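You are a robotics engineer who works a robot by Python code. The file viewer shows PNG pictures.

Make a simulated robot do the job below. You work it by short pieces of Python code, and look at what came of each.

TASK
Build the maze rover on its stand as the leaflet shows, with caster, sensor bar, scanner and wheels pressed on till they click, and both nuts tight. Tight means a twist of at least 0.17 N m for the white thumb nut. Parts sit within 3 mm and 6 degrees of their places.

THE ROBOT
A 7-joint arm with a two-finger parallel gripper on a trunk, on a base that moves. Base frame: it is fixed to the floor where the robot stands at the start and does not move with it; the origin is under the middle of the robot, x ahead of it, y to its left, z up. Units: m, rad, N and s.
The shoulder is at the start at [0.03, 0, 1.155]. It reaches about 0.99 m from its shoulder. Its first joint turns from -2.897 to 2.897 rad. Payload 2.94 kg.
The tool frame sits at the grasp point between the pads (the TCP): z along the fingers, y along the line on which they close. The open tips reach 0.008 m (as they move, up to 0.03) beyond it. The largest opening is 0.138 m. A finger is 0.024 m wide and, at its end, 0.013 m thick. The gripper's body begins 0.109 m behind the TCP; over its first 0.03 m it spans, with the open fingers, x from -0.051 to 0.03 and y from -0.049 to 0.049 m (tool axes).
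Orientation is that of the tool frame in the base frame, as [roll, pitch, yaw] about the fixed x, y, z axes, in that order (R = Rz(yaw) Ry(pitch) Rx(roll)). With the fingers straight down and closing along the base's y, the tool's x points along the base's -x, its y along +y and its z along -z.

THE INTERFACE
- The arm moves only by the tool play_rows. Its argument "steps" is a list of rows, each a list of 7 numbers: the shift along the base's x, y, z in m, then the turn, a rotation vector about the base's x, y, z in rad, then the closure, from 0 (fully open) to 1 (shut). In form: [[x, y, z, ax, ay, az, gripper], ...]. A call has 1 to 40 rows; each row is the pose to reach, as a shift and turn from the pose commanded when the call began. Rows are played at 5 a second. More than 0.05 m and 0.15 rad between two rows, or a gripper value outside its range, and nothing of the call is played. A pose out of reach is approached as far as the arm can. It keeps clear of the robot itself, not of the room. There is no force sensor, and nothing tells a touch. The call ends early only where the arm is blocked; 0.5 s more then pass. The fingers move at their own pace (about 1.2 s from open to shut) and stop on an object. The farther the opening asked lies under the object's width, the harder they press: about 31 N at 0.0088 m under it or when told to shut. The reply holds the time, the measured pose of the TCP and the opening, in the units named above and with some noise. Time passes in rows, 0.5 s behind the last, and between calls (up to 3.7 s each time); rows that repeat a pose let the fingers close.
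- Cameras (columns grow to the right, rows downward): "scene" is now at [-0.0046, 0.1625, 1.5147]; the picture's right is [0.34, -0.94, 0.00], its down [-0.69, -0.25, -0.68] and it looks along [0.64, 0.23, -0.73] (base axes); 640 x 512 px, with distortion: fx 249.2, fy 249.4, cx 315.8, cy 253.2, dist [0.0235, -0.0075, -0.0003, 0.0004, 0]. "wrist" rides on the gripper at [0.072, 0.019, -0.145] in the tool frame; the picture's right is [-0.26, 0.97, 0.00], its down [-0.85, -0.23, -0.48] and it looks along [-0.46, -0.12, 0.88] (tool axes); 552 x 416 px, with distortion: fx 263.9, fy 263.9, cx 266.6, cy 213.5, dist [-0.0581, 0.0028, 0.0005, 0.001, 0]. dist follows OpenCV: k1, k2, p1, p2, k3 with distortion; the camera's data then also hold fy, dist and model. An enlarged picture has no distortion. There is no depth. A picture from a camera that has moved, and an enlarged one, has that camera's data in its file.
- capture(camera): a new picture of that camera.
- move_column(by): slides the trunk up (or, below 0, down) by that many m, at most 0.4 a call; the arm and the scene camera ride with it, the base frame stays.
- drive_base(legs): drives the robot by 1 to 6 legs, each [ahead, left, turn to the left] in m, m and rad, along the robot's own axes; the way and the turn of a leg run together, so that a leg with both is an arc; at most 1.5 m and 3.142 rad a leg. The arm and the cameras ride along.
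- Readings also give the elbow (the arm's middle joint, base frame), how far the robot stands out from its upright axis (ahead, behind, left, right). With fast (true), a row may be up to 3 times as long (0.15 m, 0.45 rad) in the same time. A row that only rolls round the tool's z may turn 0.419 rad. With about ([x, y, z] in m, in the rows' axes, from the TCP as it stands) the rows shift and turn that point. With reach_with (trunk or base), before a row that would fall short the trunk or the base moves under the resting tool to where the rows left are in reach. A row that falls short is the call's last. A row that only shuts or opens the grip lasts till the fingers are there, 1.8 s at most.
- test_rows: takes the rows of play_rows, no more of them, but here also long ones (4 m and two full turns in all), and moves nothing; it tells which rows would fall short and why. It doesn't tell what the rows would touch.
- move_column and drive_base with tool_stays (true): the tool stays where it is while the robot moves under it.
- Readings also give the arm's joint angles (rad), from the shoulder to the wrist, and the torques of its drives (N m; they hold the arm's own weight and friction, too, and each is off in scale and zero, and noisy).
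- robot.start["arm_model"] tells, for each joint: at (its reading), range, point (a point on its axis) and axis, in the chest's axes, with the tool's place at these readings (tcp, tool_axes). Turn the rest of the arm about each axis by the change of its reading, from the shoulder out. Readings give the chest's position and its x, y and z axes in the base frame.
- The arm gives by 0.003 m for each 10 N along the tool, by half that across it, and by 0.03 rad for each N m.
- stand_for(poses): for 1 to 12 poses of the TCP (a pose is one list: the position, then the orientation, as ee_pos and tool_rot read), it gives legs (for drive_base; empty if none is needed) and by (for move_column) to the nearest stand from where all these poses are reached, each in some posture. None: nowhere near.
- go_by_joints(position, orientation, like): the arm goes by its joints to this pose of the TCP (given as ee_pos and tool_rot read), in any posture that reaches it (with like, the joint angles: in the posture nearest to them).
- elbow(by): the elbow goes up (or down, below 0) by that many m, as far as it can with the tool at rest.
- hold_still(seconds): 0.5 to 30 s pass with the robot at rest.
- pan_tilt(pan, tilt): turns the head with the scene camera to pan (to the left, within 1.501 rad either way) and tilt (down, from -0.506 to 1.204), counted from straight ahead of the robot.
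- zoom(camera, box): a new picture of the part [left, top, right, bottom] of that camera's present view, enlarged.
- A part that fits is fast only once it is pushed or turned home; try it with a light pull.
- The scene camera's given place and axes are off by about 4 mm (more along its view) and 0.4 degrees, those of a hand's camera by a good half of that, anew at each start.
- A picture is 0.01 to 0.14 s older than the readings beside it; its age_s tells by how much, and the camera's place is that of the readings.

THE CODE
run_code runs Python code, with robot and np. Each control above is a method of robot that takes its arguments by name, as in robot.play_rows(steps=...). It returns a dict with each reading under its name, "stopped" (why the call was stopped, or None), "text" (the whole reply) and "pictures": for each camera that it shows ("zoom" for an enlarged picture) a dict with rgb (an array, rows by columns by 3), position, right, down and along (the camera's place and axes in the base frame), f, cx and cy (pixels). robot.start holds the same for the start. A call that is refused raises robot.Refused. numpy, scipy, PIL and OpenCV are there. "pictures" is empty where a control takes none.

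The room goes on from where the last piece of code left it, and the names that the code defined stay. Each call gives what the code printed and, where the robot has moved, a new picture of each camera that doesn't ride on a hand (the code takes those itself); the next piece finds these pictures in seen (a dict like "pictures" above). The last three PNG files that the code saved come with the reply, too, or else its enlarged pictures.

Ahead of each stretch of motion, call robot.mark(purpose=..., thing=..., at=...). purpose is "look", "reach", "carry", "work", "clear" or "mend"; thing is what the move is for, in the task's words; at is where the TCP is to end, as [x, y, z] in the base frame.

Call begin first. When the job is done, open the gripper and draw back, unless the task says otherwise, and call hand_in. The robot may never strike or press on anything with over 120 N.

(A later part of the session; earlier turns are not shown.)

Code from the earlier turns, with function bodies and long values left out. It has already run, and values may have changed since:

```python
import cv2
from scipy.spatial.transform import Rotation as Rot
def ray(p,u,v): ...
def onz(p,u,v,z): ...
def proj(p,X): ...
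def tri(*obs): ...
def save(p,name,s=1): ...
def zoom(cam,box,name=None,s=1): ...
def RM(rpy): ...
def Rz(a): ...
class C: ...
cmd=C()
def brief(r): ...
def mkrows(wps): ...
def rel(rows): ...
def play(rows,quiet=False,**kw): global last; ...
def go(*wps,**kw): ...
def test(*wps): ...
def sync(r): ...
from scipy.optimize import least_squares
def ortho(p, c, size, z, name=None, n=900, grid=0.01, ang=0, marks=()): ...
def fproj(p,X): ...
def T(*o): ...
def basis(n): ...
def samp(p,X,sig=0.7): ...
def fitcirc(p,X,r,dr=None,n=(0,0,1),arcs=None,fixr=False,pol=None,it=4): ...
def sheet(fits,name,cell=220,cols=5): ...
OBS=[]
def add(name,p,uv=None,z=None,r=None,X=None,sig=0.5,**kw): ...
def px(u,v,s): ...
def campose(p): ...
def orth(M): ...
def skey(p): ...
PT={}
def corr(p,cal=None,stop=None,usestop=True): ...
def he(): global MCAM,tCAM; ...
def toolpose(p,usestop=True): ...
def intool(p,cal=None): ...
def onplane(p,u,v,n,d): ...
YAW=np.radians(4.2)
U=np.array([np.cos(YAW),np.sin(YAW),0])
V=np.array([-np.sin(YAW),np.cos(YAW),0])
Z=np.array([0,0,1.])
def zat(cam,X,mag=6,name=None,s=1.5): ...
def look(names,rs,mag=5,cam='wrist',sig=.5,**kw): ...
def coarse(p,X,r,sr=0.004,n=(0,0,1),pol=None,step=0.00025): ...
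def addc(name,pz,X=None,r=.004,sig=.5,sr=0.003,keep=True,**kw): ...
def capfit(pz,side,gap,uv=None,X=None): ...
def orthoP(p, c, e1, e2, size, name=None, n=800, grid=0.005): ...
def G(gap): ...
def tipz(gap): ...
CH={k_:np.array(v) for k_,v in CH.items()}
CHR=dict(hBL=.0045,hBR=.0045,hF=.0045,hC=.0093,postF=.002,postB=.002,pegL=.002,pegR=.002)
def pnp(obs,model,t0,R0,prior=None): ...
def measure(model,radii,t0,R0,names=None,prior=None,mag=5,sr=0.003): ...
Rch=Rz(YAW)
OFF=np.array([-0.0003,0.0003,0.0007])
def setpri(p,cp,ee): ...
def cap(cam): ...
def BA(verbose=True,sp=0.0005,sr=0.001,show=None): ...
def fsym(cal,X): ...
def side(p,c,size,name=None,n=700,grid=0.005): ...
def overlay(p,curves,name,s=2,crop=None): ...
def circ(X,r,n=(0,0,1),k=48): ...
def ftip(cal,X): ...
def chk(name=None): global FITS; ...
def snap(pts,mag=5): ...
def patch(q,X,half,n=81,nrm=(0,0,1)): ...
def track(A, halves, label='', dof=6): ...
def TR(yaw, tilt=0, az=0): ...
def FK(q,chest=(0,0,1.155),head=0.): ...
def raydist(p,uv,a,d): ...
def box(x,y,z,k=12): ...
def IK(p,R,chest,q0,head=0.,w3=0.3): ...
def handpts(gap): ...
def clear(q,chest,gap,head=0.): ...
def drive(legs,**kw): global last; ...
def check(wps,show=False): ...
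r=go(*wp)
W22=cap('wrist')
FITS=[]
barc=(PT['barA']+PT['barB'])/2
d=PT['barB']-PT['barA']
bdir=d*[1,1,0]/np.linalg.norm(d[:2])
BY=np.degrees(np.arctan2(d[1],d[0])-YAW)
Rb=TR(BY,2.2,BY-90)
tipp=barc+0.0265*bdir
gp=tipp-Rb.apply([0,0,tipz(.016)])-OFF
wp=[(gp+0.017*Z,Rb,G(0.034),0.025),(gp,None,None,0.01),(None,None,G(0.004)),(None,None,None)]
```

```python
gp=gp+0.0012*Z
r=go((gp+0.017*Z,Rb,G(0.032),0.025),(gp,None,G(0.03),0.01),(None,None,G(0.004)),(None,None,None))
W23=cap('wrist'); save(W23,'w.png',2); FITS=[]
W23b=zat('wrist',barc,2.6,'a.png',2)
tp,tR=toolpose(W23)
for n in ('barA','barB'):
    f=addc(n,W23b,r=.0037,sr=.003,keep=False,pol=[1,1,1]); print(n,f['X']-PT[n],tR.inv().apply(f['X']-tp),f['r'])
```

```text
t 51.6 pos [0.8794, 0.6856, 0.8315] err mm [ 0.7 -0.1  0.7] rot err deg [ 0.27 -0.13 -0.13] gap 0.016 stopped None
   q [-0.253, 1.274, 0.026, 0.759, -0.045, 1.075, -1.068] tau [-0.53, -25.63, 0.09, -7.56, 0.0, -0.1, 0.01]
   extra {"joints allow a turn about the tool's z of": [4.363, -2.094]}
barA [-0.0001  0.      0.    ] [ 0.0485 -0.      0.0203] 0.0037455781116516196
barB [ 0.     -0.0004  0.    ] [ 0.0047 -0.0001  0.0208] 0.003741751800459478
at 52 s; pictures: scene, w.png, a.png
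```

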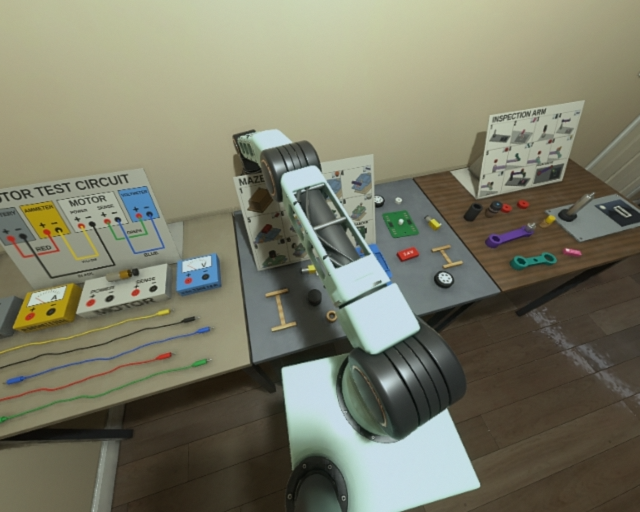

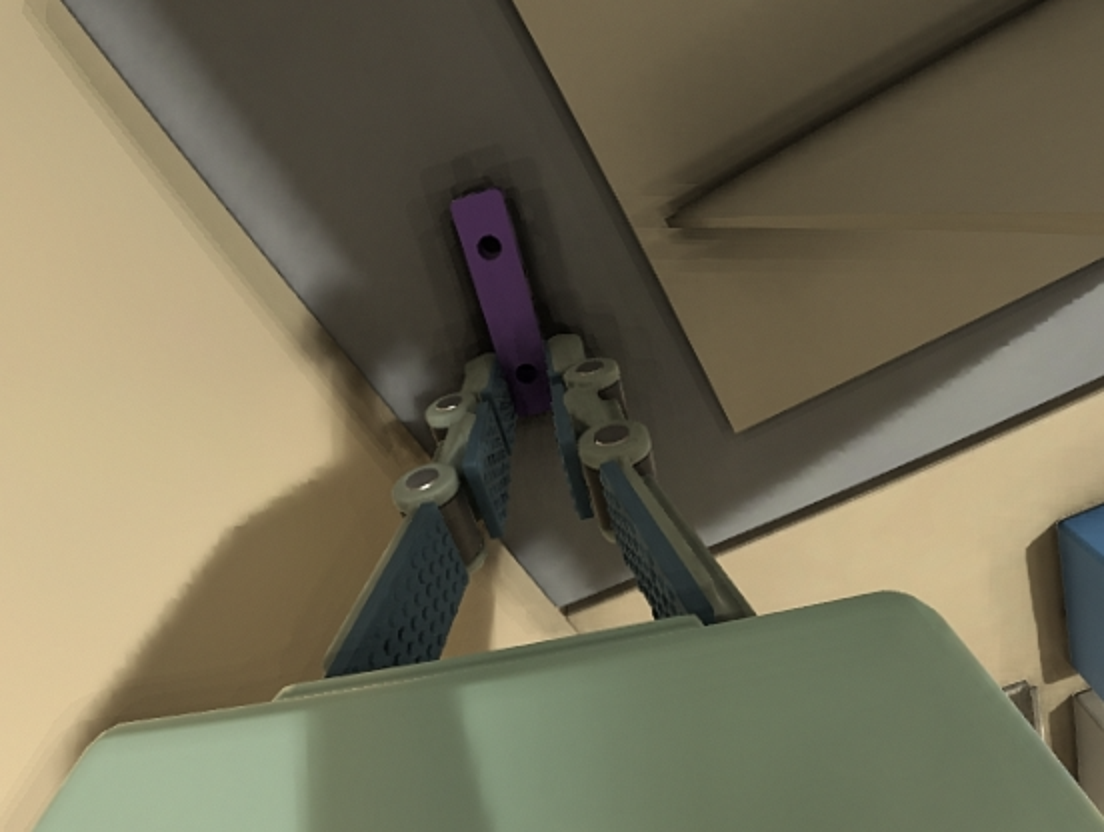

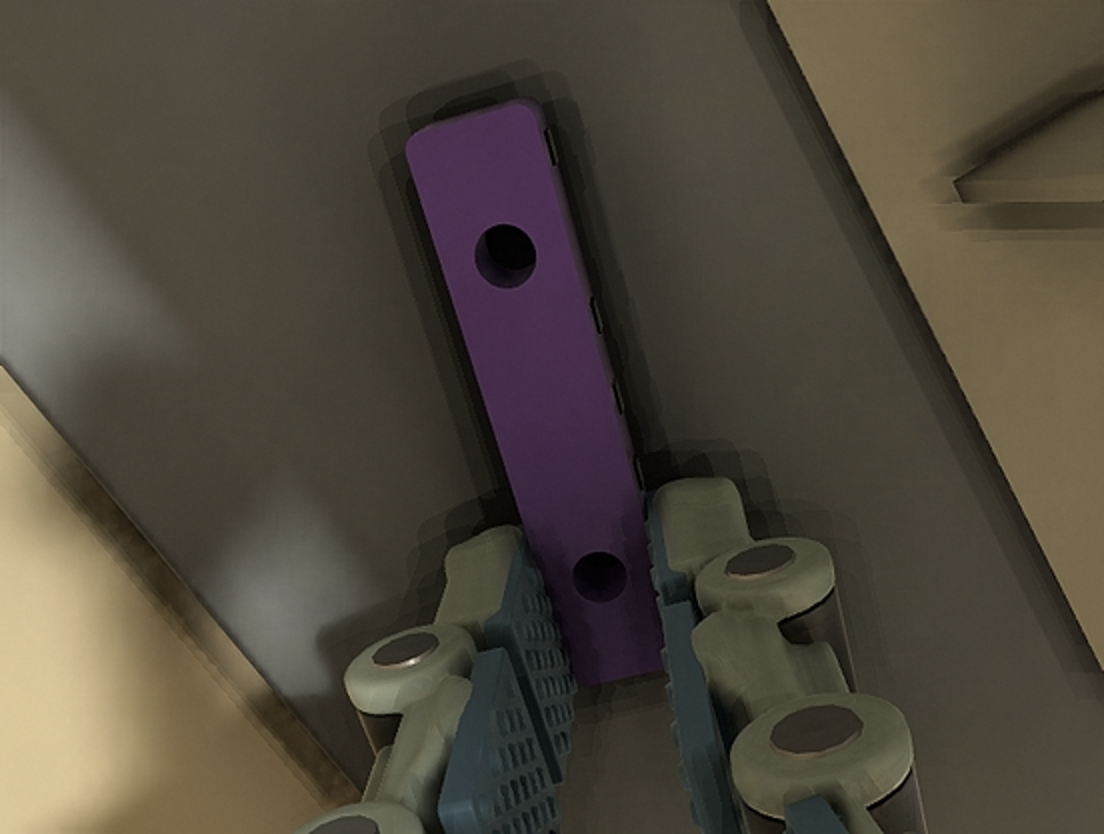

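```python
qg=np.array([0,0.6,0,1.8,0,.7,0])
for ch in ([0.185,0.24,1.155],[0.195,0.22,1.155],[0.18,0.26,1.155],[0.20,0.215,1.19],[0.205,0.20,1.155]):
    print(ch)
    for nm,p,R in (('bar',[.440,.404,.893],TR(90)),('nut2',[.8865,.401,.83],TR(90,2)),('nut2hi',[.8865,.401,.96],TR(90,2)),('wh1',[.478,.149,.835],TR(0)),('scan',[.494,.567,.84],TR(0)),('nutF',[.503,.383,.93],TR(0))):
        q0=qg.copy(); q0[6]=-1.5 if nm[:3] in('bar','nut') else 0
        qq,e=IK(np.array(p),R,ch,q0); c=clear(qq,ch,.035); print('  ',nm,np.round(qq,2),round(e,2),{k_:round(float(v),3) for k_,v in c.items()} if nm[:4]=='nut2' else '')
```

```text
[0.185, 0.24, 1.155]
   bar [-0.63  0.3   0.    2.53 -0.    0.31 -1.01] 0.0 
   nut2 [-0.24  1.27  0.    0.77 -0.01  1.07 -1.4 ] 0.0 {'hand_leaf': 0.057, 'fore_leaf': 0.027, 'wrist_leaf': 0.031, 'wall': 0.034, 'low': 0.799}
   nut2hi [-0.24  1.09  0.    0.75 -0.01  1.27 -1.4 ] 0.0 {'hand_leaf': 0.029, 'fore_leaf': 0.141, 'wrist_leaf': 0.058, 'wall': 0.034, 'low': 0.929}
   wh1 [ 0.33  0.52 -0.    2.52 -0.    0.11 -0.41] 0.0 
   scan [-0.86  0.67  0.    2.03 -0.    0.44  0.79] 0.0 
   nutF [-0.46  0.26 -0.    2.39  0.    0.49  0.39] 0.0 
[0.195, 0.22, 1.155]
   bar [-0.71  0.31  0.    2.52 -0.    0.31 -0.94] 0.0 
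   nut2 [-0.27  1.25  0.    0.82 -0.01  1.04 -1.37] 0.0 {'hand_leaf': 0.057, 'fore_leaf': 0.028, 'wrist_leaf': 0.031, 'wall': 0.034, 'low': 0.799}
   nut2hi [-0.27  1.06  0.    0.8  -0.01  1.25 -1.37] 0.0 {'hand_leaf': 0.029, 'fore_leaf': 0.142, 'wrist_leaf': 0.058, 'wall': 0.034, 'low': 0.929}
   wh1 [ 0.27  0.5  -0.    2.57  0.01  0.07 -0.35] 0.01 
   scan [-0.91  0.69  0.    2.   -0.    0.45  0.84] 0.0 
   nutF [-0.53  0.26 -0.    2.39  0.    0.49  0.46] 0.0 
[0.18, 0.26, 1.155]
   bar [-0.56  0.29  0.    2.55 -0.    0.3  -1.08] 0.0 
   nut2 [-0.21  1.27  0.    0.77 -0.01  1.07 -1.43] 0.0 {'hand_leaf': 0.057, 'fore_leaf': 0.027, 'wrist_leaf': 0.031, 'wall': 0.034, 'low': 0.799}
   nut2hi [-0.21  1.09  0.    0.75 -0.    1.27 -1.44] 0.0 {'hand_leaf': 0.029, 'fore_leaf': 0.141, 'wrist_leaf': 0.058, 'wall': 0.034, 'low': 0.929}
   wh1 [ 0.39  0.52 -0.    2.48 -0.    0.13 -0.47] 0.0 
   scan [-0.82  0.66  0.    2.07 -0.    0.41  0.75] 0.0 
   nutF [-0.4   0.25 -0.    2.4  -0.    0.49  0.32] 0.0 
[0.2, 0.215, 1.19]
   bar [-0.73  0.43  0.    2.52 -0.    0.19 -0.91] 0.0 
   nut2 [-0.28  1.3   0.    0.82 -0.01  0.99 -1.36] 0.0 {'hand_leaf': 0.057, 'fore_leaf': 0.03, 'wrist_leaf': 0.031, 'wall': 0.034, 'low': 0.799}
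   nut2hi [-0.28  1.09  0.    0.86 -0.01  1.16 -1.36] 0.0 {'hand_leaf': 0.029, 'fore_leaf': 0.143, 'wrist_leaf': 0.058, 'wall': 0.034, 'low': 0.929}
   wh1 [ 0.26  0.64  0.    2.56  0.   -0.06 -0.33] 0.0 
   scan [-0.93  0.78  0.    1.98 -0.    0.39  0.85] 0.0 
   nutF [-0.55  0.36 -0.    2.4  -0.    0.38  0.48] 0.0 
[0.205, 0.2, 1.155]
   bar [-0.78  0.32  0.    2.5  -0.    0.32 -0.86] 0.0 
   nut2 [-0.3   1.23  0.    0.85 -0.01  1.03 -1.34] 0.0 {'hand_leaf': 0.057, 'fore_leaf': 0.029, 'wrist_leaf': 0.031, 'wall': 0.034, 'low': 0.799}
   nut2hi [-0.3   1.05  0.    0.83 -0.01  1.23 -1.34] 0.0 {'hand_leaf': 0.029, 'fore_leaf': 0.142, 'wrist_leaf': 0.058, 'wall': 0.034, 'low': 0.929}
   wh1 [ 0.13  0.51 -0.08  2.57  0.4   0.1  -0.67] 0.77 
   scan [-0.96  0.7   0.    1.96 -0.    0.47  0.88] 0.0 
   nutF [-0.6   0.27 -0.    2.38  0.    0.5   0.53] 0.0
at 52 s; pictures: none, as the robot has not moved
```

```python
p0=cmd.p.copy()
wp=[(p0+0.02*Z,None,None,0.02),([0.877,0.675,0.96],TR(BY+3,2),None,0.04),([0.873,0.665,1.045],TR(BY+8,5),None,0.045),([0.85,0.66,1.125],TR(88,10),None),([0.77,0.66,1.14],TR(90,8),None),([0.66,0.665,1.11],TR(90,3),None),([0.52,0.67,1.02],TR(90),None),([0.44,0.672,0.955],TR(90),None)]
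check(wp)
```

```text
{'hand_leaf': 0.023, 'fore_leaf': 0.049, 'wrist_leaf': 0.045, 'wall': 0.015, 'low': 0.823, '-ik': -0.0} q end [-0.62  0.11  0.    2.49  0.    0.54 -1.03] q4 range [0.76 2.49]
every row is in reach
at 52 s; pictures: scene
```

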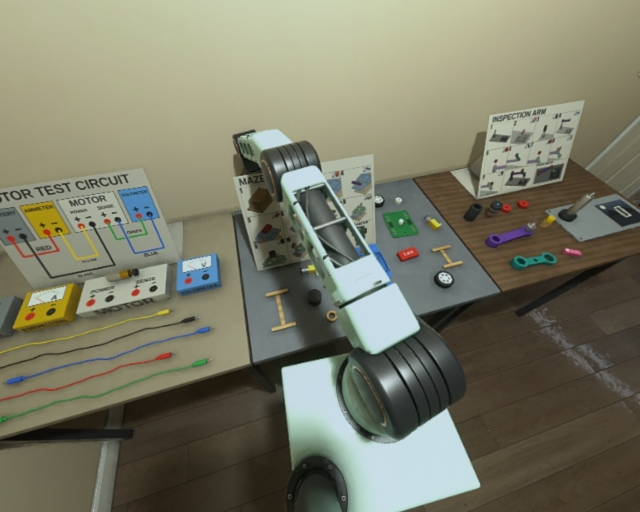

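```python
robot.mark(purpose='carry',thing='sensor bar',at=[0.44,0.404,0.895])
r=go(*wp)
if not r['stopped']:
    r=drive([[0.006,-0.268,0.0]])
W24=cap('wrist'); save(W24,'w.png',2)
```

```text
t 56.1 pos [0.4421, 0.6719, 0.9558] err mm [ 2.1 -0.1  0.8] rot err deg [ 0.01 -0.21 -0.26] gap 0.016 stopped None
   q [-0.403, 0.108, 0.218, 2.491, -0.045, 0.543, -0.981] tau [-0.17, -7.98, 0.09, -5.14, 0.06, 0.12, -0.01]
   extra {"joints allow a turn about the tool's z of": [4.014, -2.094]}
time_s: 59.0
ee_pos: [0.4471, 0.4079, 0.9565]
tool_rot: [-3.139, 0.0, -1.502]
finger_gap: 0.016
joint angles: [-0.403, 0.11, 0.218, 2.489, -0.045, 0.545, -0.981]
joint torques: [-1.02, -7.92, 0.13, -5.09, -0.09, 0.09, 0.01]
elbow: [0.2811, 0.2789, 1.5088]
trunk travel left (down, up): [-0.376, 0.078]
robot x, y, heading: [0.1883, 0.2457, 0.001]
stands out: [0.316, 0.283, 0.283, 0.283]
chest position: [0.1859, 0.2438, 1.1553]
chest axes: [[1.0, 0.0007, -0.0001], [-0.0007, 1.0, -0.0004], [0.0001, 0.0004, 1.0]]
head pan, tilt: [-0.201, 0.949]
at 59 s; pictures: scene, w.png
```

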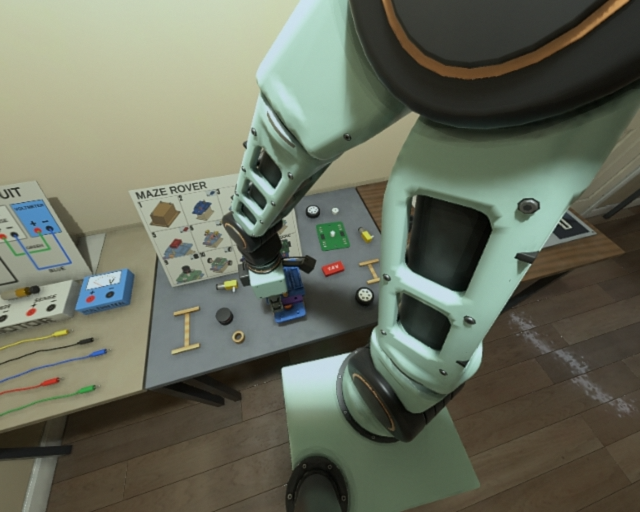

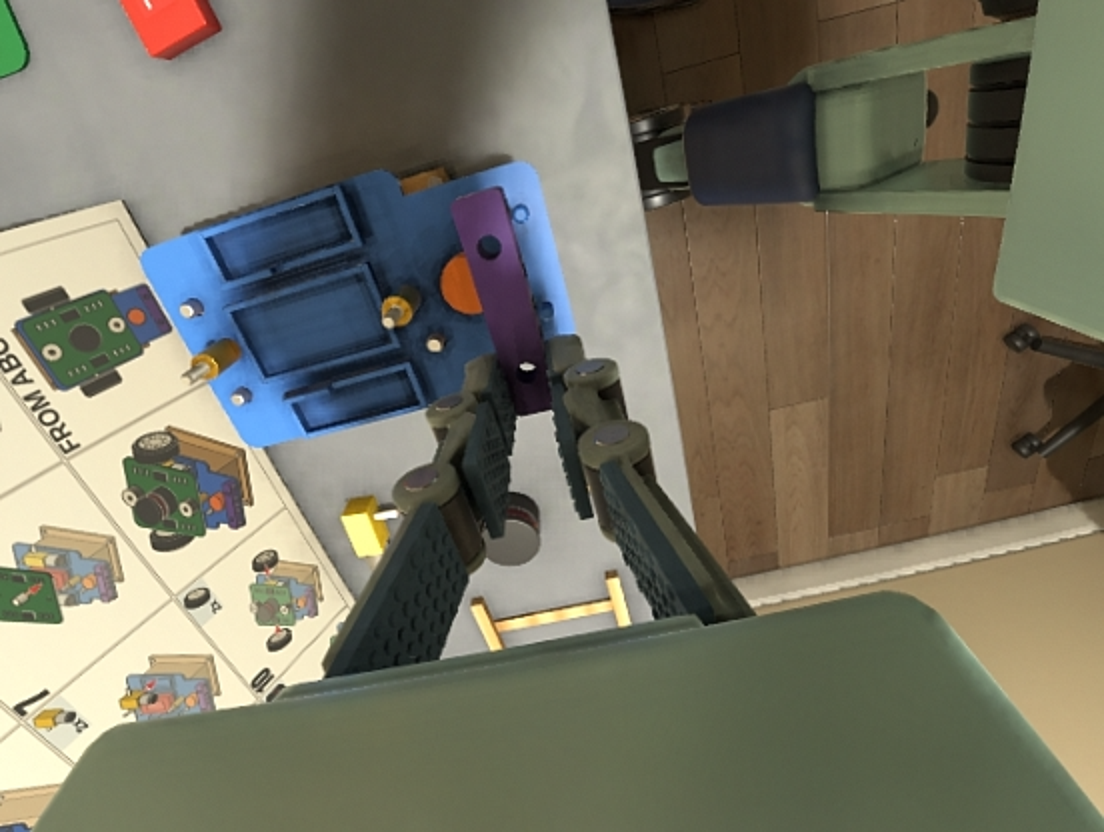

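```python
FITS=[]
look(['pF','pBL','pBR'],[.0028,.003,.003],sr=.003,sig=1)
c0=PT['c_hC']+0.08*U
SEEN={}
for n in ('postF','postB','pegL','pegR'):
    X=c0+Rch.apply(CH[n]); SEEN[n]=addc('d_'+n,zat('wrist',X,6),X,r=.002,sr=.003,dr=.0004)
tp,tR=toolpose(W24)
W24b=zat('wrist',tp+tR.apply([.026,0,.02]),3)
for n,x in (('A',.0485),('B',.0046)):
    f=fitcirc(intool(W24b),[x,0,.0205],.0037,dr=.0006); FITS.append((n,f)); print(n,f['X']*1e3,f['r'])
sheet(FITS,'a.png',cols=5,cell=200)
BA(False,show=['pF','pBL','pBR','c_hC'])
def fitch(obs,c0,yaw0=YAW):
    # chassis flat on the stand: solve x, y, yaw
    def f(x): return np.concatenate([(fproj(corr(q.get('raw',q)),c0+[x[0],x[1],0]+Rz(yaw0+x[2]).apply(CH[n]))[0]-uv)/q['f']*1500 for n,q,uv in obs])
    s=least_squares(f,np.zeros(3),x_scale=1e-3,loss='soft_l1'); print('res',np.round(s.fun,1)); return c0+[s.x[0],s.x[1],0],yaw0+s.x[2]
c0=PT['c_hC']+0.08*U
c1,y1=fitch([(n,f['p'],f['uv']) for n,f in SEEN.items()],c0); print(c0,c1,np.degrees(y1))
tp,tR=toolpose(W24); print(tp-cmd.p,np.degrees((tR*cmd.R.inv()).as_rotvec()),np.degrees((tR*TR(90).inv()).as_rotvec()))
```

```text
A [48.5513 -0.0744 20.5   ] 0.0037603695675877537
B [ 4.8874 -0.112  20.5   ] 0.003758534277473219
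rms/sig 0.34 bad []
scene mm [-2.57 -1.3  -1.25] deg [-0.102  0.275 -0.179] sd [1.15 1.29 1.43] [0.09  0.082 0.077]
wrist mm [ 0.81  0.61 -5.28] deg [-0.238  0.199  0.018] sd [0.27 0.43 1.07] [0.074 0.063 0.057]
   c_hC [0.4704 0.3807 0.8633] [0.41 0.35 1.14]
   pBL [0.601  0.4147 0.8701] [0.4  0.29 1.13]
   pBR [0.6048 0.3668 0.8697] [0.44 0.31 1.14]
   pF [0.4939 0.4066 0.8701] [0.38 0.31 1.11]
res [-0.3 -0.3  1.7 -0.1 -3.9 22.1  0.4 -1. ]
[0.5502 0.3866 0.8633] [0.5494 0.3872 0.8633] 4.1190210733083195
[-0.     -0.0005  0.0008] [-0.033  -0.0166  0.0211] [-0.022  -0.1556 -0.2101]
at 59 s; pictures: a.png
```

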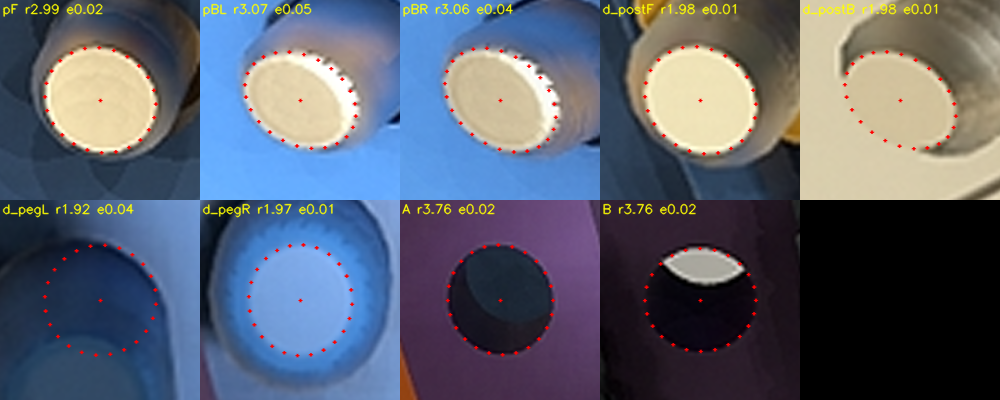

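```python
OBS[:]=[o for o in OBS if o['name']!='d_pegL']
c1,y1=fitch([(n,f['p'],f['uv']) for n,f in SEEN.items() if n!='pegL'],c0)
def barin(pz,z=.0205):
    fa=fitcirc(intool(pz),[.0485,0,z],.00375,dr=.0006); fb=fitcirc(intool(pz),[.0046,0,z],.00375,dr=.0006)
    print('bar holes in tool',fa['X']*1e3,fb['X']*1e3,'r',round(fa['r']*1e3,3),round(fb['r']*1e3,3),'span',np.linalg.norm(fa['X']-fb['X'])*1e3); return fa['X'],fb['X']
bA,bB=barin(W24b)
def aim(inT,wT,R):  # tool position that brings a tool-frame point to a world point
    return np.array(wT)-R.apply(inT)
Rt=Rz(y1-YAW)*TR(90)
mid=c1+Rz(y1).apply([-.1092,0,0.012+0.0087+0.002])
err=tp-cmd.p
pt=aim((bA+bB)/2,mid,Rt)-np.array([0,-.0003,.0007]); print(pt)
r=go((pt+0.012*Z,Rt,None,0.025),(pt,None,None,0.012))
def align(names=('postF','postB','pegR'),c=None,y=None):
    global FITS; FITS=[]; W=cap('wrist'); obs=[]
    for n in names:
        X=c1+Rz(y1).apply(CH[n]); f=addc(n,zat('wrist',X,6),X,r=CHR[n],sr=.002,dr=.0004,keep=False); obs.append((n,f['p'],f['uv']))
    c,y=fitch(obs,c1,y1); return W,c,y
W25,c,y=align(('postF','postB')); tp,tR=toolpose(W25)
W25b=zat('wrist',tp+tR.apply([.026,0,.02]),3,'b.png',2); bA,bB=barin(W25b)
for n,b in (('pegR',bA),('pegL',bB)): print(n,Rz(y).inv().apply(tp+tR.apply(b)-c)*1e3-CH[n]*1e3)
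sheet(FITS,'a.png',cols=5,cell=200)
```

```text
res [-0.9  0.2  0.8 -0.4  0.1  0. ]
bar holes in tool [48.8748  0.0838 20.5   ] [ 4.8942 -0.0184 20.5   ] r 3.787 3.78 span 43.980741058818126
[0.4387 0.4066 0.9058]
t 60.0 pos [0.4375, 0.4057, 0.9071] err mm [-1.2 -0.9  1.3] rot err deg [ 0.01 -0.15 -0.11] gap 0.016 stopped None
   q [-0.454, 0.26, 0.188, 2.538, -0.14, 0.349, -0.873] tau [-0.79, -8.84, -0.37, -3.77, -0.07, -0.04, 0.04]
   extra {"joints allow a turn about the tool's z of": [5.236, -3.142]}
res [-1.6  0.5  2.1 -1.1]
bar holes in tool [48.8362  0.0616 20.5   ] [ 4.8221 -0.0185 20.5   ] r 3.784 3.765 span 44.01416560677779
pegR [-0.5588 -0.4459 14.2631]
pegL [-0.4675 -0.4319 14.3352]
at 60 s; pictures: scene, b.png, a.png
```

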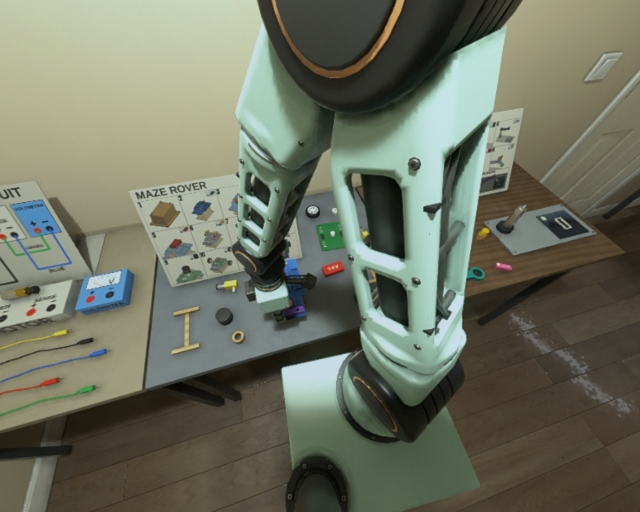

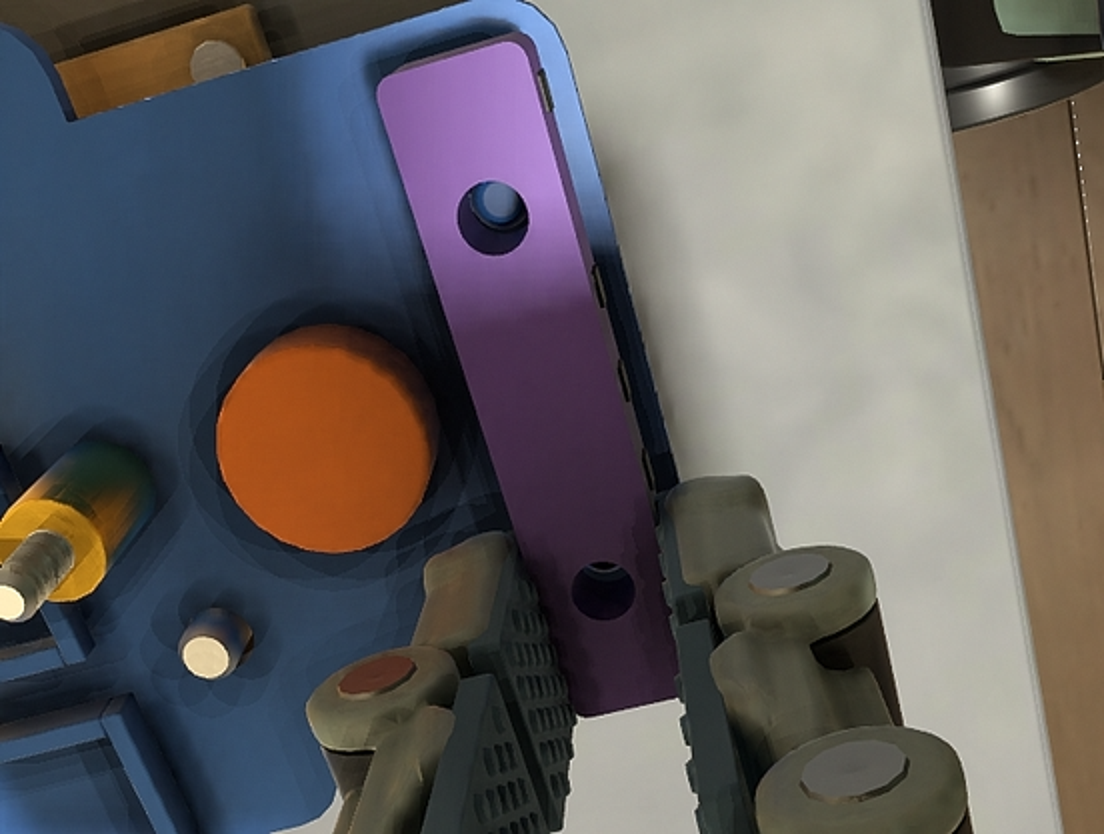

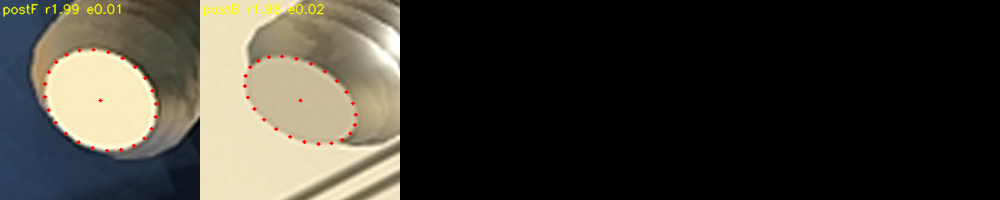

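```python
def CW(u,v,z=0): return c1+Rz(y1).apply([u,v,z])
chp=[CW(-.048,0,.0375),CW(.048,0,.0375),CW(-.08,0,.012),CW(-.062,-.042,0),CW(-.036,-.051,.004),CW(.036,.018,.004),CW(.064,-.051,0)]
chh=[.003,.003,.014,.004,.004,.004,.006]
tbp=[PT['pF'],PT['pBL'],PT['pBR'],PT['sFR'],onz(corr(W25),*px(20,700,2),.9)]
tbp=tbp[:4]; tbh=[.003,.003,.003,.004]
A1=snap(chp); A2=snap(tbp)
robot.mark(purpose='work',thing='sensor bar',at=[0.44,0.406,0.893])
p0=cmd.p+0.0005*U+0.0004*V
r=go((p0-0.009*Z,None,None,0.003))
track(A1,chh,'chassis'); track(A2,tbh,'table')
W26b=zat('wrist',tp+tR.apply([.026,0,.03]),3,'b.png',1.5); barin(W26b);
```

```text
t 61.1 pos [0.4382, 0.4056, 0.8966] err mm [-0.9 -1.4 -0.2] rot err deg [ 0.01 -0.15 -0.11] gap 0.016 stopped None
   q [-0.464, 0.291, 0.175, 2.538, -0.159, 0.319, -0.859] tau [-0.61, -9.97, -0.22, -3.36, -0.15, -0.11, 0.01]
   extra {"joints allow a turn about the tool's z of": [5.236, -3.142]}
pnp rms px 0.27
chassis 7 pts: tool moved mm [ 0.62  0.13 -8.63] deg [ 0.03 -0.05 -0.13]
pnp rms px 0.07
table 4 pts: tool moved mm [ 0.68 -0.1  -8.74] deg [-0.01 -0.08  0.01]
bar holes in tool [48.8648  0.0644 20.5   ] [ 4.8695 -0.0269 20.5   ] r 3.778 3.768 span 43.995364914678866
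at 61 s; pictures: scene, b.png
```

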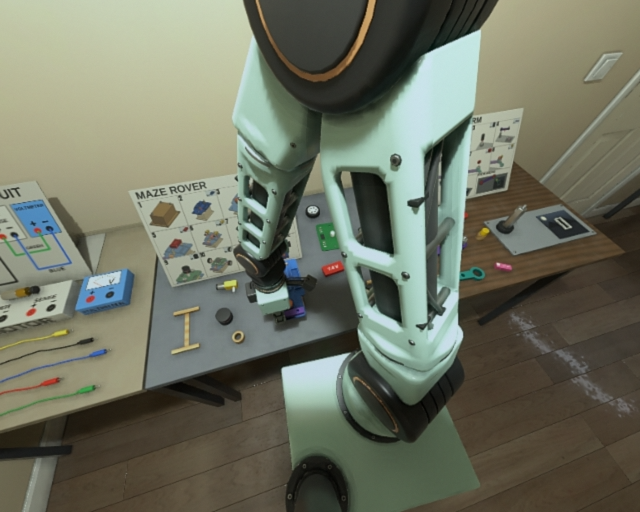

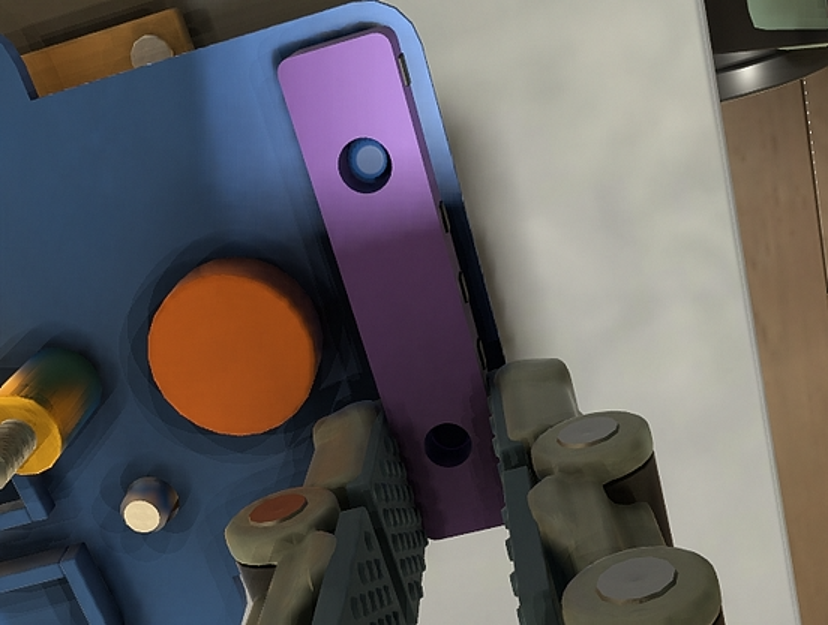

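```python
r=go((p0-0.012*Z,None,None,0.002))
track(A1,chh,'chassis'); track(A2,tbh,'table')
W27b=zat('wrist',tp+tR.apply([.026,0,.03]),3,'b.png',1.5); barin(W27b);
```

```text
t 61.8 pos [0.4386, 0.4054, 0.8954] err mm [-0.5 -1.6  1.6] rot err deg [-0.1  -0.16 -0.11] gap 0.016 stopped None
   q [-0.471, 0.3, 0.168, 2.538, -0.164, 0.309, -0.85] tau [-0.92, -9.39, -0.45, -3.77, -0.15, -0.15, 0.03]
   extra {"joints allow a turn about the tool's z of": [5.236, -3.142]}
pnp rms px 56.88
chassis 7 pts: tool moved mm [  1.41   0.55 -11.05] deg [-0.52  1.1  -0.18]
pnp rms px 0.02
table 4 pts: tool moved mm [  0.5   -0.07 -11.27] deg [-0.03 -0.07 -0.01]
bar holes in tool [48.8569  0.0593 20.5   ] [ 4.8625 -0.0269 20.5   ] r 3.781 3.766 span 43.99451090156613
at 62 s; pictures: scene, b.png
```

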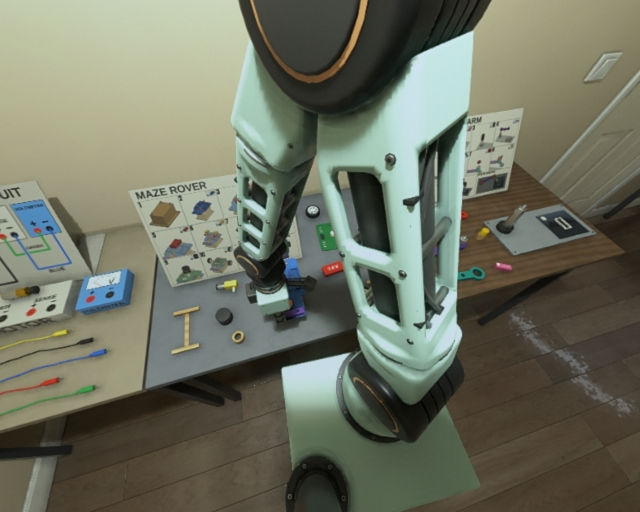

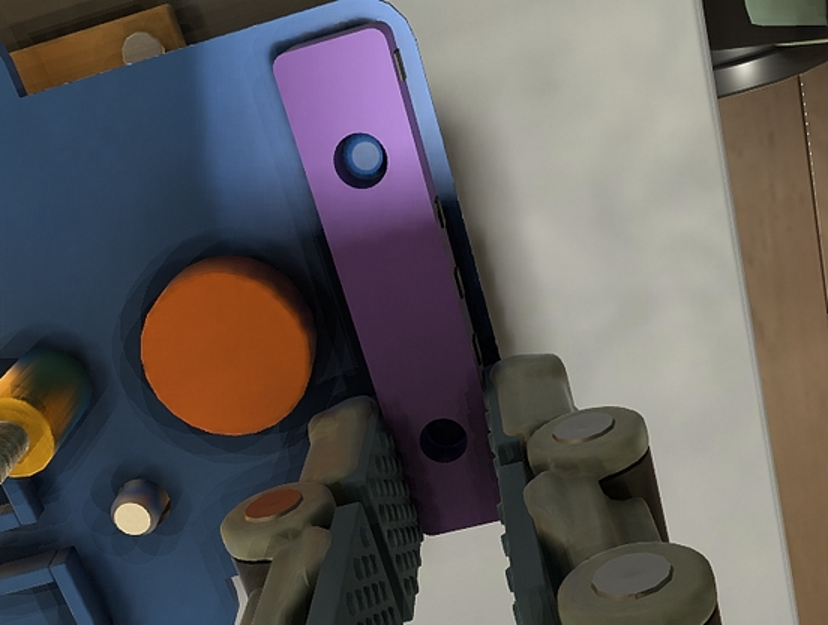

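```python
def sub(A,idx): return (A[0],[A[1][i] for i in idx])
idx=[0,2,3,4,5,6]; A1b=sub(A1,idx); chhb=[chh[i] for i in idx]
track(A1b,chhb,'chassis')
W27=cap('wrist'); save(W27,'w.png',2)
zat('scene',CW(-.109,0,.005),12,'a.png');
```

```text
pnp rms px 342.67
chassis 6 pts: tool moved mm [  1.37   1.13 -12.71] deg [-0.89 -0.04 -0.55]
at 62 s; pictures: w.png, a.png
```

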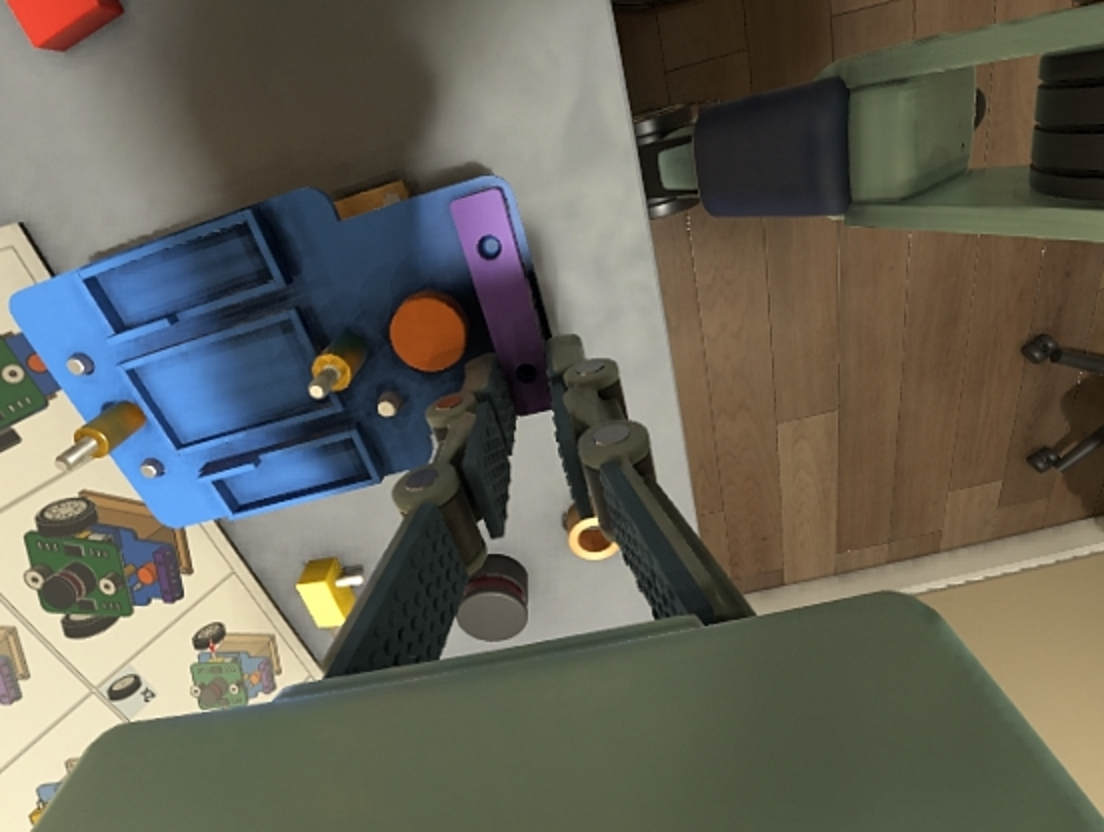

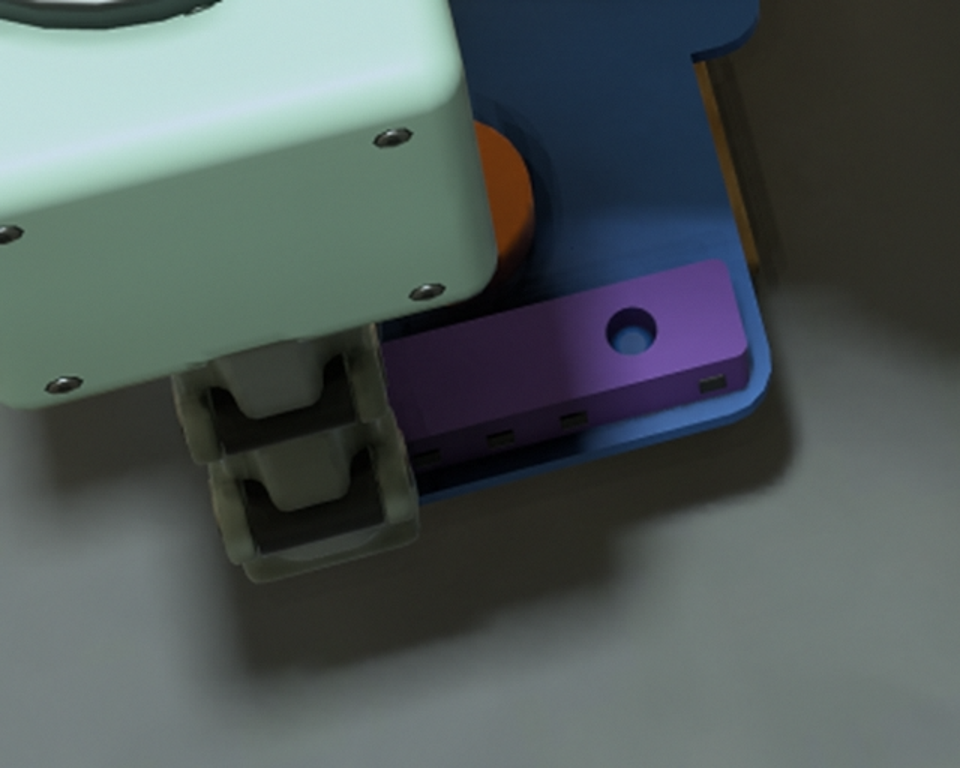

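```python
def track(A,halves,label='',dof=6,sr=0.005,verbose=False,nrm=(0,0,1)):
    WA,out=A; WB=cap('wrist'); obs=[]; model={}
    for i,((X,pa),h) in enumerate(zip(out,halves)):
        pb=zat('wrist',X,5); qa,qb=corr(pa),corr(pb)
        Ia,a,b,st=patch(qa,X,h,nrm=nrm); m=int(sr/st); Ib=patch(qb,X,h+m*st,81+2*m,nrm=nrm)[0]
        hp=lambda I:I-cv2.GaussianBlur(I,(0,0),10)
        cc=cv2.matchTemplate(hp(Ib),hp(Ia),cv2.TM_CCOEFF_NORMED); j,k_=np.unravel_index(cc.argmax(),cc.shape)
        if min(j,k_)<1 or max(j,k_)>2*m-1 or cc.max()<0.6:
            if verbose: print('  ',i,'rejected',cc.max())
            continue
        sb=lambda y0,y1,y2:0.5*(y0-y2)/(y0-2*y1+y2)
        d=(j-m+sb(*cc[j-1:j+2,k_]))*st*a+(k_-m+sb(*cc[j,k_-1:k_+2]))*st*b
        if verbose: print('  ',i,np.round(d*1e3,2),round(float(cc.max()),2))
        model[i]=X; obs.append((i,qb,fproj(qb,X+d)[0]))
    tA,RA=toolpose(WA); tB,RB=toolpose(WB)
    t,R=pnp(obs,{i:X-tB for i,X in model.items()},tB,Rot.identity(),prior=[.01]*3+[.01 if dof==6 else 1e-5]*3)
    tBt=tB+R.inv().apply(tB-t)
    print(label,len(obs),'pts: tool moved mm',np.round((tBt-tA)*1e3,2),'deg',np.round(np.degrees((R.inv()*RB*RA.inv()).as_rotvec()),2))
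    return tBt,R.inv()*RB
track(A1,chh,'chassis',verbose=True,sr=.007);
```

```text
0 [-0.17 -0.41 -0.  ] 0.88
   1 [2.79 0.6  0.  ] 0.95
   2 [ 0.36 -0.68  0.  ] 0.91
   3 [ 0.83 -0.27  0.  ] 0.98
   4 [ 0.97 -0.26  0.  ] 0.97
   5 [2.76 0.59 0.  ] 0.98
   6 [ 4.18 -0.09  0.  ] 0.97
pnp rms px 0.24
chassis 7 pts: tool moved mm [ 1.4   0.23 -9.71] deg [-0.14  1.62 -0.1 ]
at 62 s; pictures: 407_zoom.png, 408_zoom.png, 409_zoom.png
```

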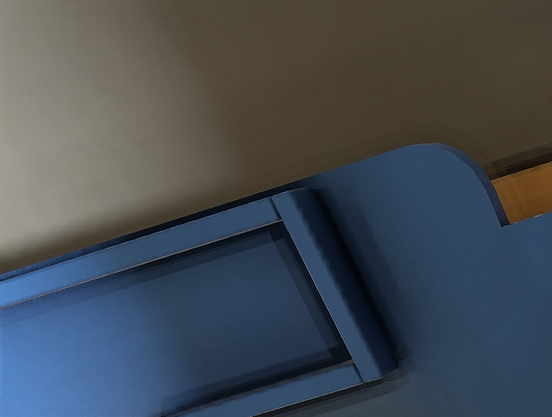

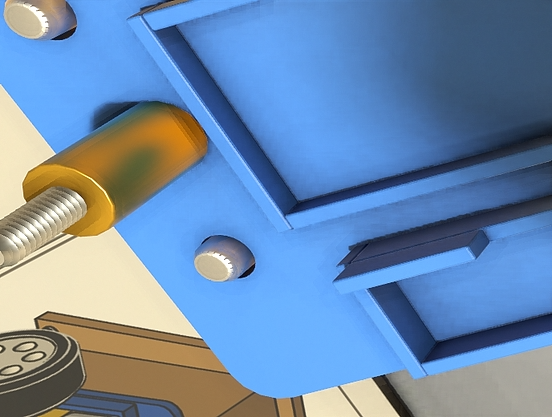

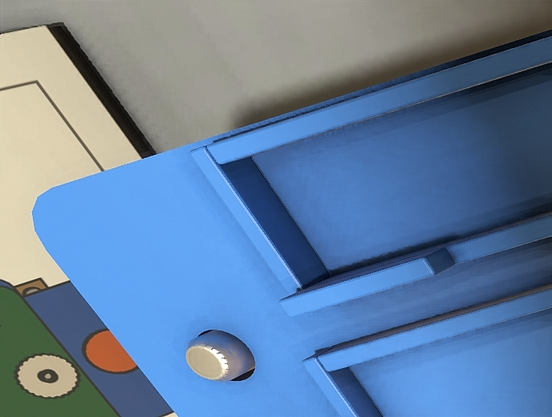

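```python
gP=0.090
RP=Rz(y1-YAW)*TR(90,7.0,180)
fc=np.array([0,gP/2+.001,tipz(gP)]); rc=np.array([0,-gP/2-.010,tipz(gP)])
pP=aim(fc,CW(-.1085,0,.0133),RP)-np.array([0,0,.0007])
print(pP,'rear tip',Rz(y1).inv().apply(pP+RP.apply(rc)-c1))
pr=p0-0.010*Z
wp=[(pr,None,None),(None,None,G(0.024)),(pr+0.016*Z,None,G(0.03),0.016),(pP+0.012*Z+0.026*V,RP,G(gP),0.014),(pP+0.008*Z+0.012*V,None,None),(pP+0.003*Z,None,None)]
for p,R,g_ in mkrows(wp):
    gg=.1377*(1-g_); print(np.round(Rz(y1).inv().apply(p+R.apply([0,gg/2,tipz(gg)])-c1)*1e3),np.round(Rz(y1).inv().apply(p+R.apply([0,-gg/2,tipz(gg)])-c1)*1e3))
test(*wp)
```

```text
[0.4898 0.3829 0.895 ] rear tip [-0.0083 -0.      0.0003]
[-111.   28.    5.] [-107.   28.    5.]
[-121.   28.    3.] [-97.  28.   3.]
[-124.   28.   19.] [-94.  28.  19.]
[-120.   27.   18.] [-75.  27.  17.]
[-116.   27.   19.] [-56.  27.  15.]
[-112.   26.   21.] [-37.  26.  14.]
[-108.   26.   24.] [-18.  26.  14.]
[-108.   12.   20.] [-18.  12.  10.]
[-108.   -0.   15.] [-18.  -0.   5.]
every row is in reach
at 62 s; pictures: scene
```

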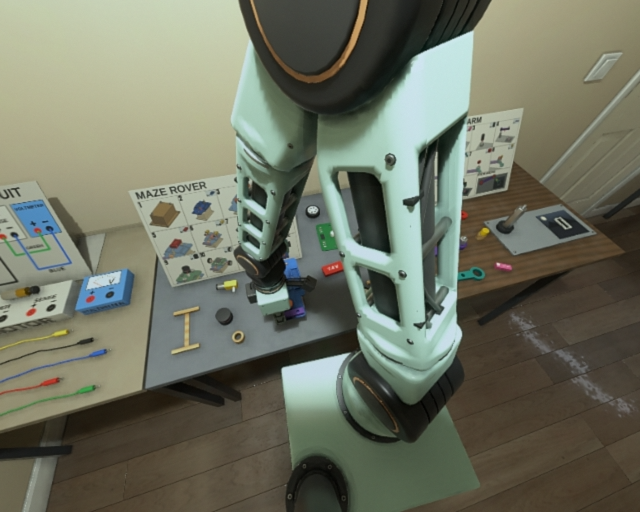

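```python
robot.mark(purpose='work',thing='sensor bar',at=list(pP))
r=go(*wp[:4])
r=go(*wp[4:])
W28,c,y=align(('postB',)) if False else (cap('wrist'),None,None)
save(W28,'w.png',2)
zat('scene',CW(-.07,0,.005),7,'a.png');
```

```text
t 63.9 pos [0.4862, 0.4068, 0.9073] err mm [-1.7 -2.1  0.3] rot err deg [0.17 0.04 0.01] gap 0.0901 stopped None
   q [-0.286, 0.387, 0.234, 2.311, -0.061, 0.562, -1.08] tau [-0.38, -11.65, 0.83, -4.41, 0.08, 0.28, 0.0]
   extra {"joints allow a turn about the tool's z of": [5.236, -2.967]}
t 64.8 pos [0.4892, 0.3833, 0.8968] err mm [-0.6  0.4 -1.2] rot err deg [ 0.17 -0.02  0.01] gap 0.0901 stopped None
   q [-0.229, 0.398, 0.218, 2.344, -0.073, 0.522, -1.14] tau [-1.19, -12.29, 0.2, -3.97, -0.11, 0.28, 0.07]
   extra {"joints allow a turn about the tool's z of": [5.236, -2.793]}
at 65 s; pictures: scene, w.png, a.png
```

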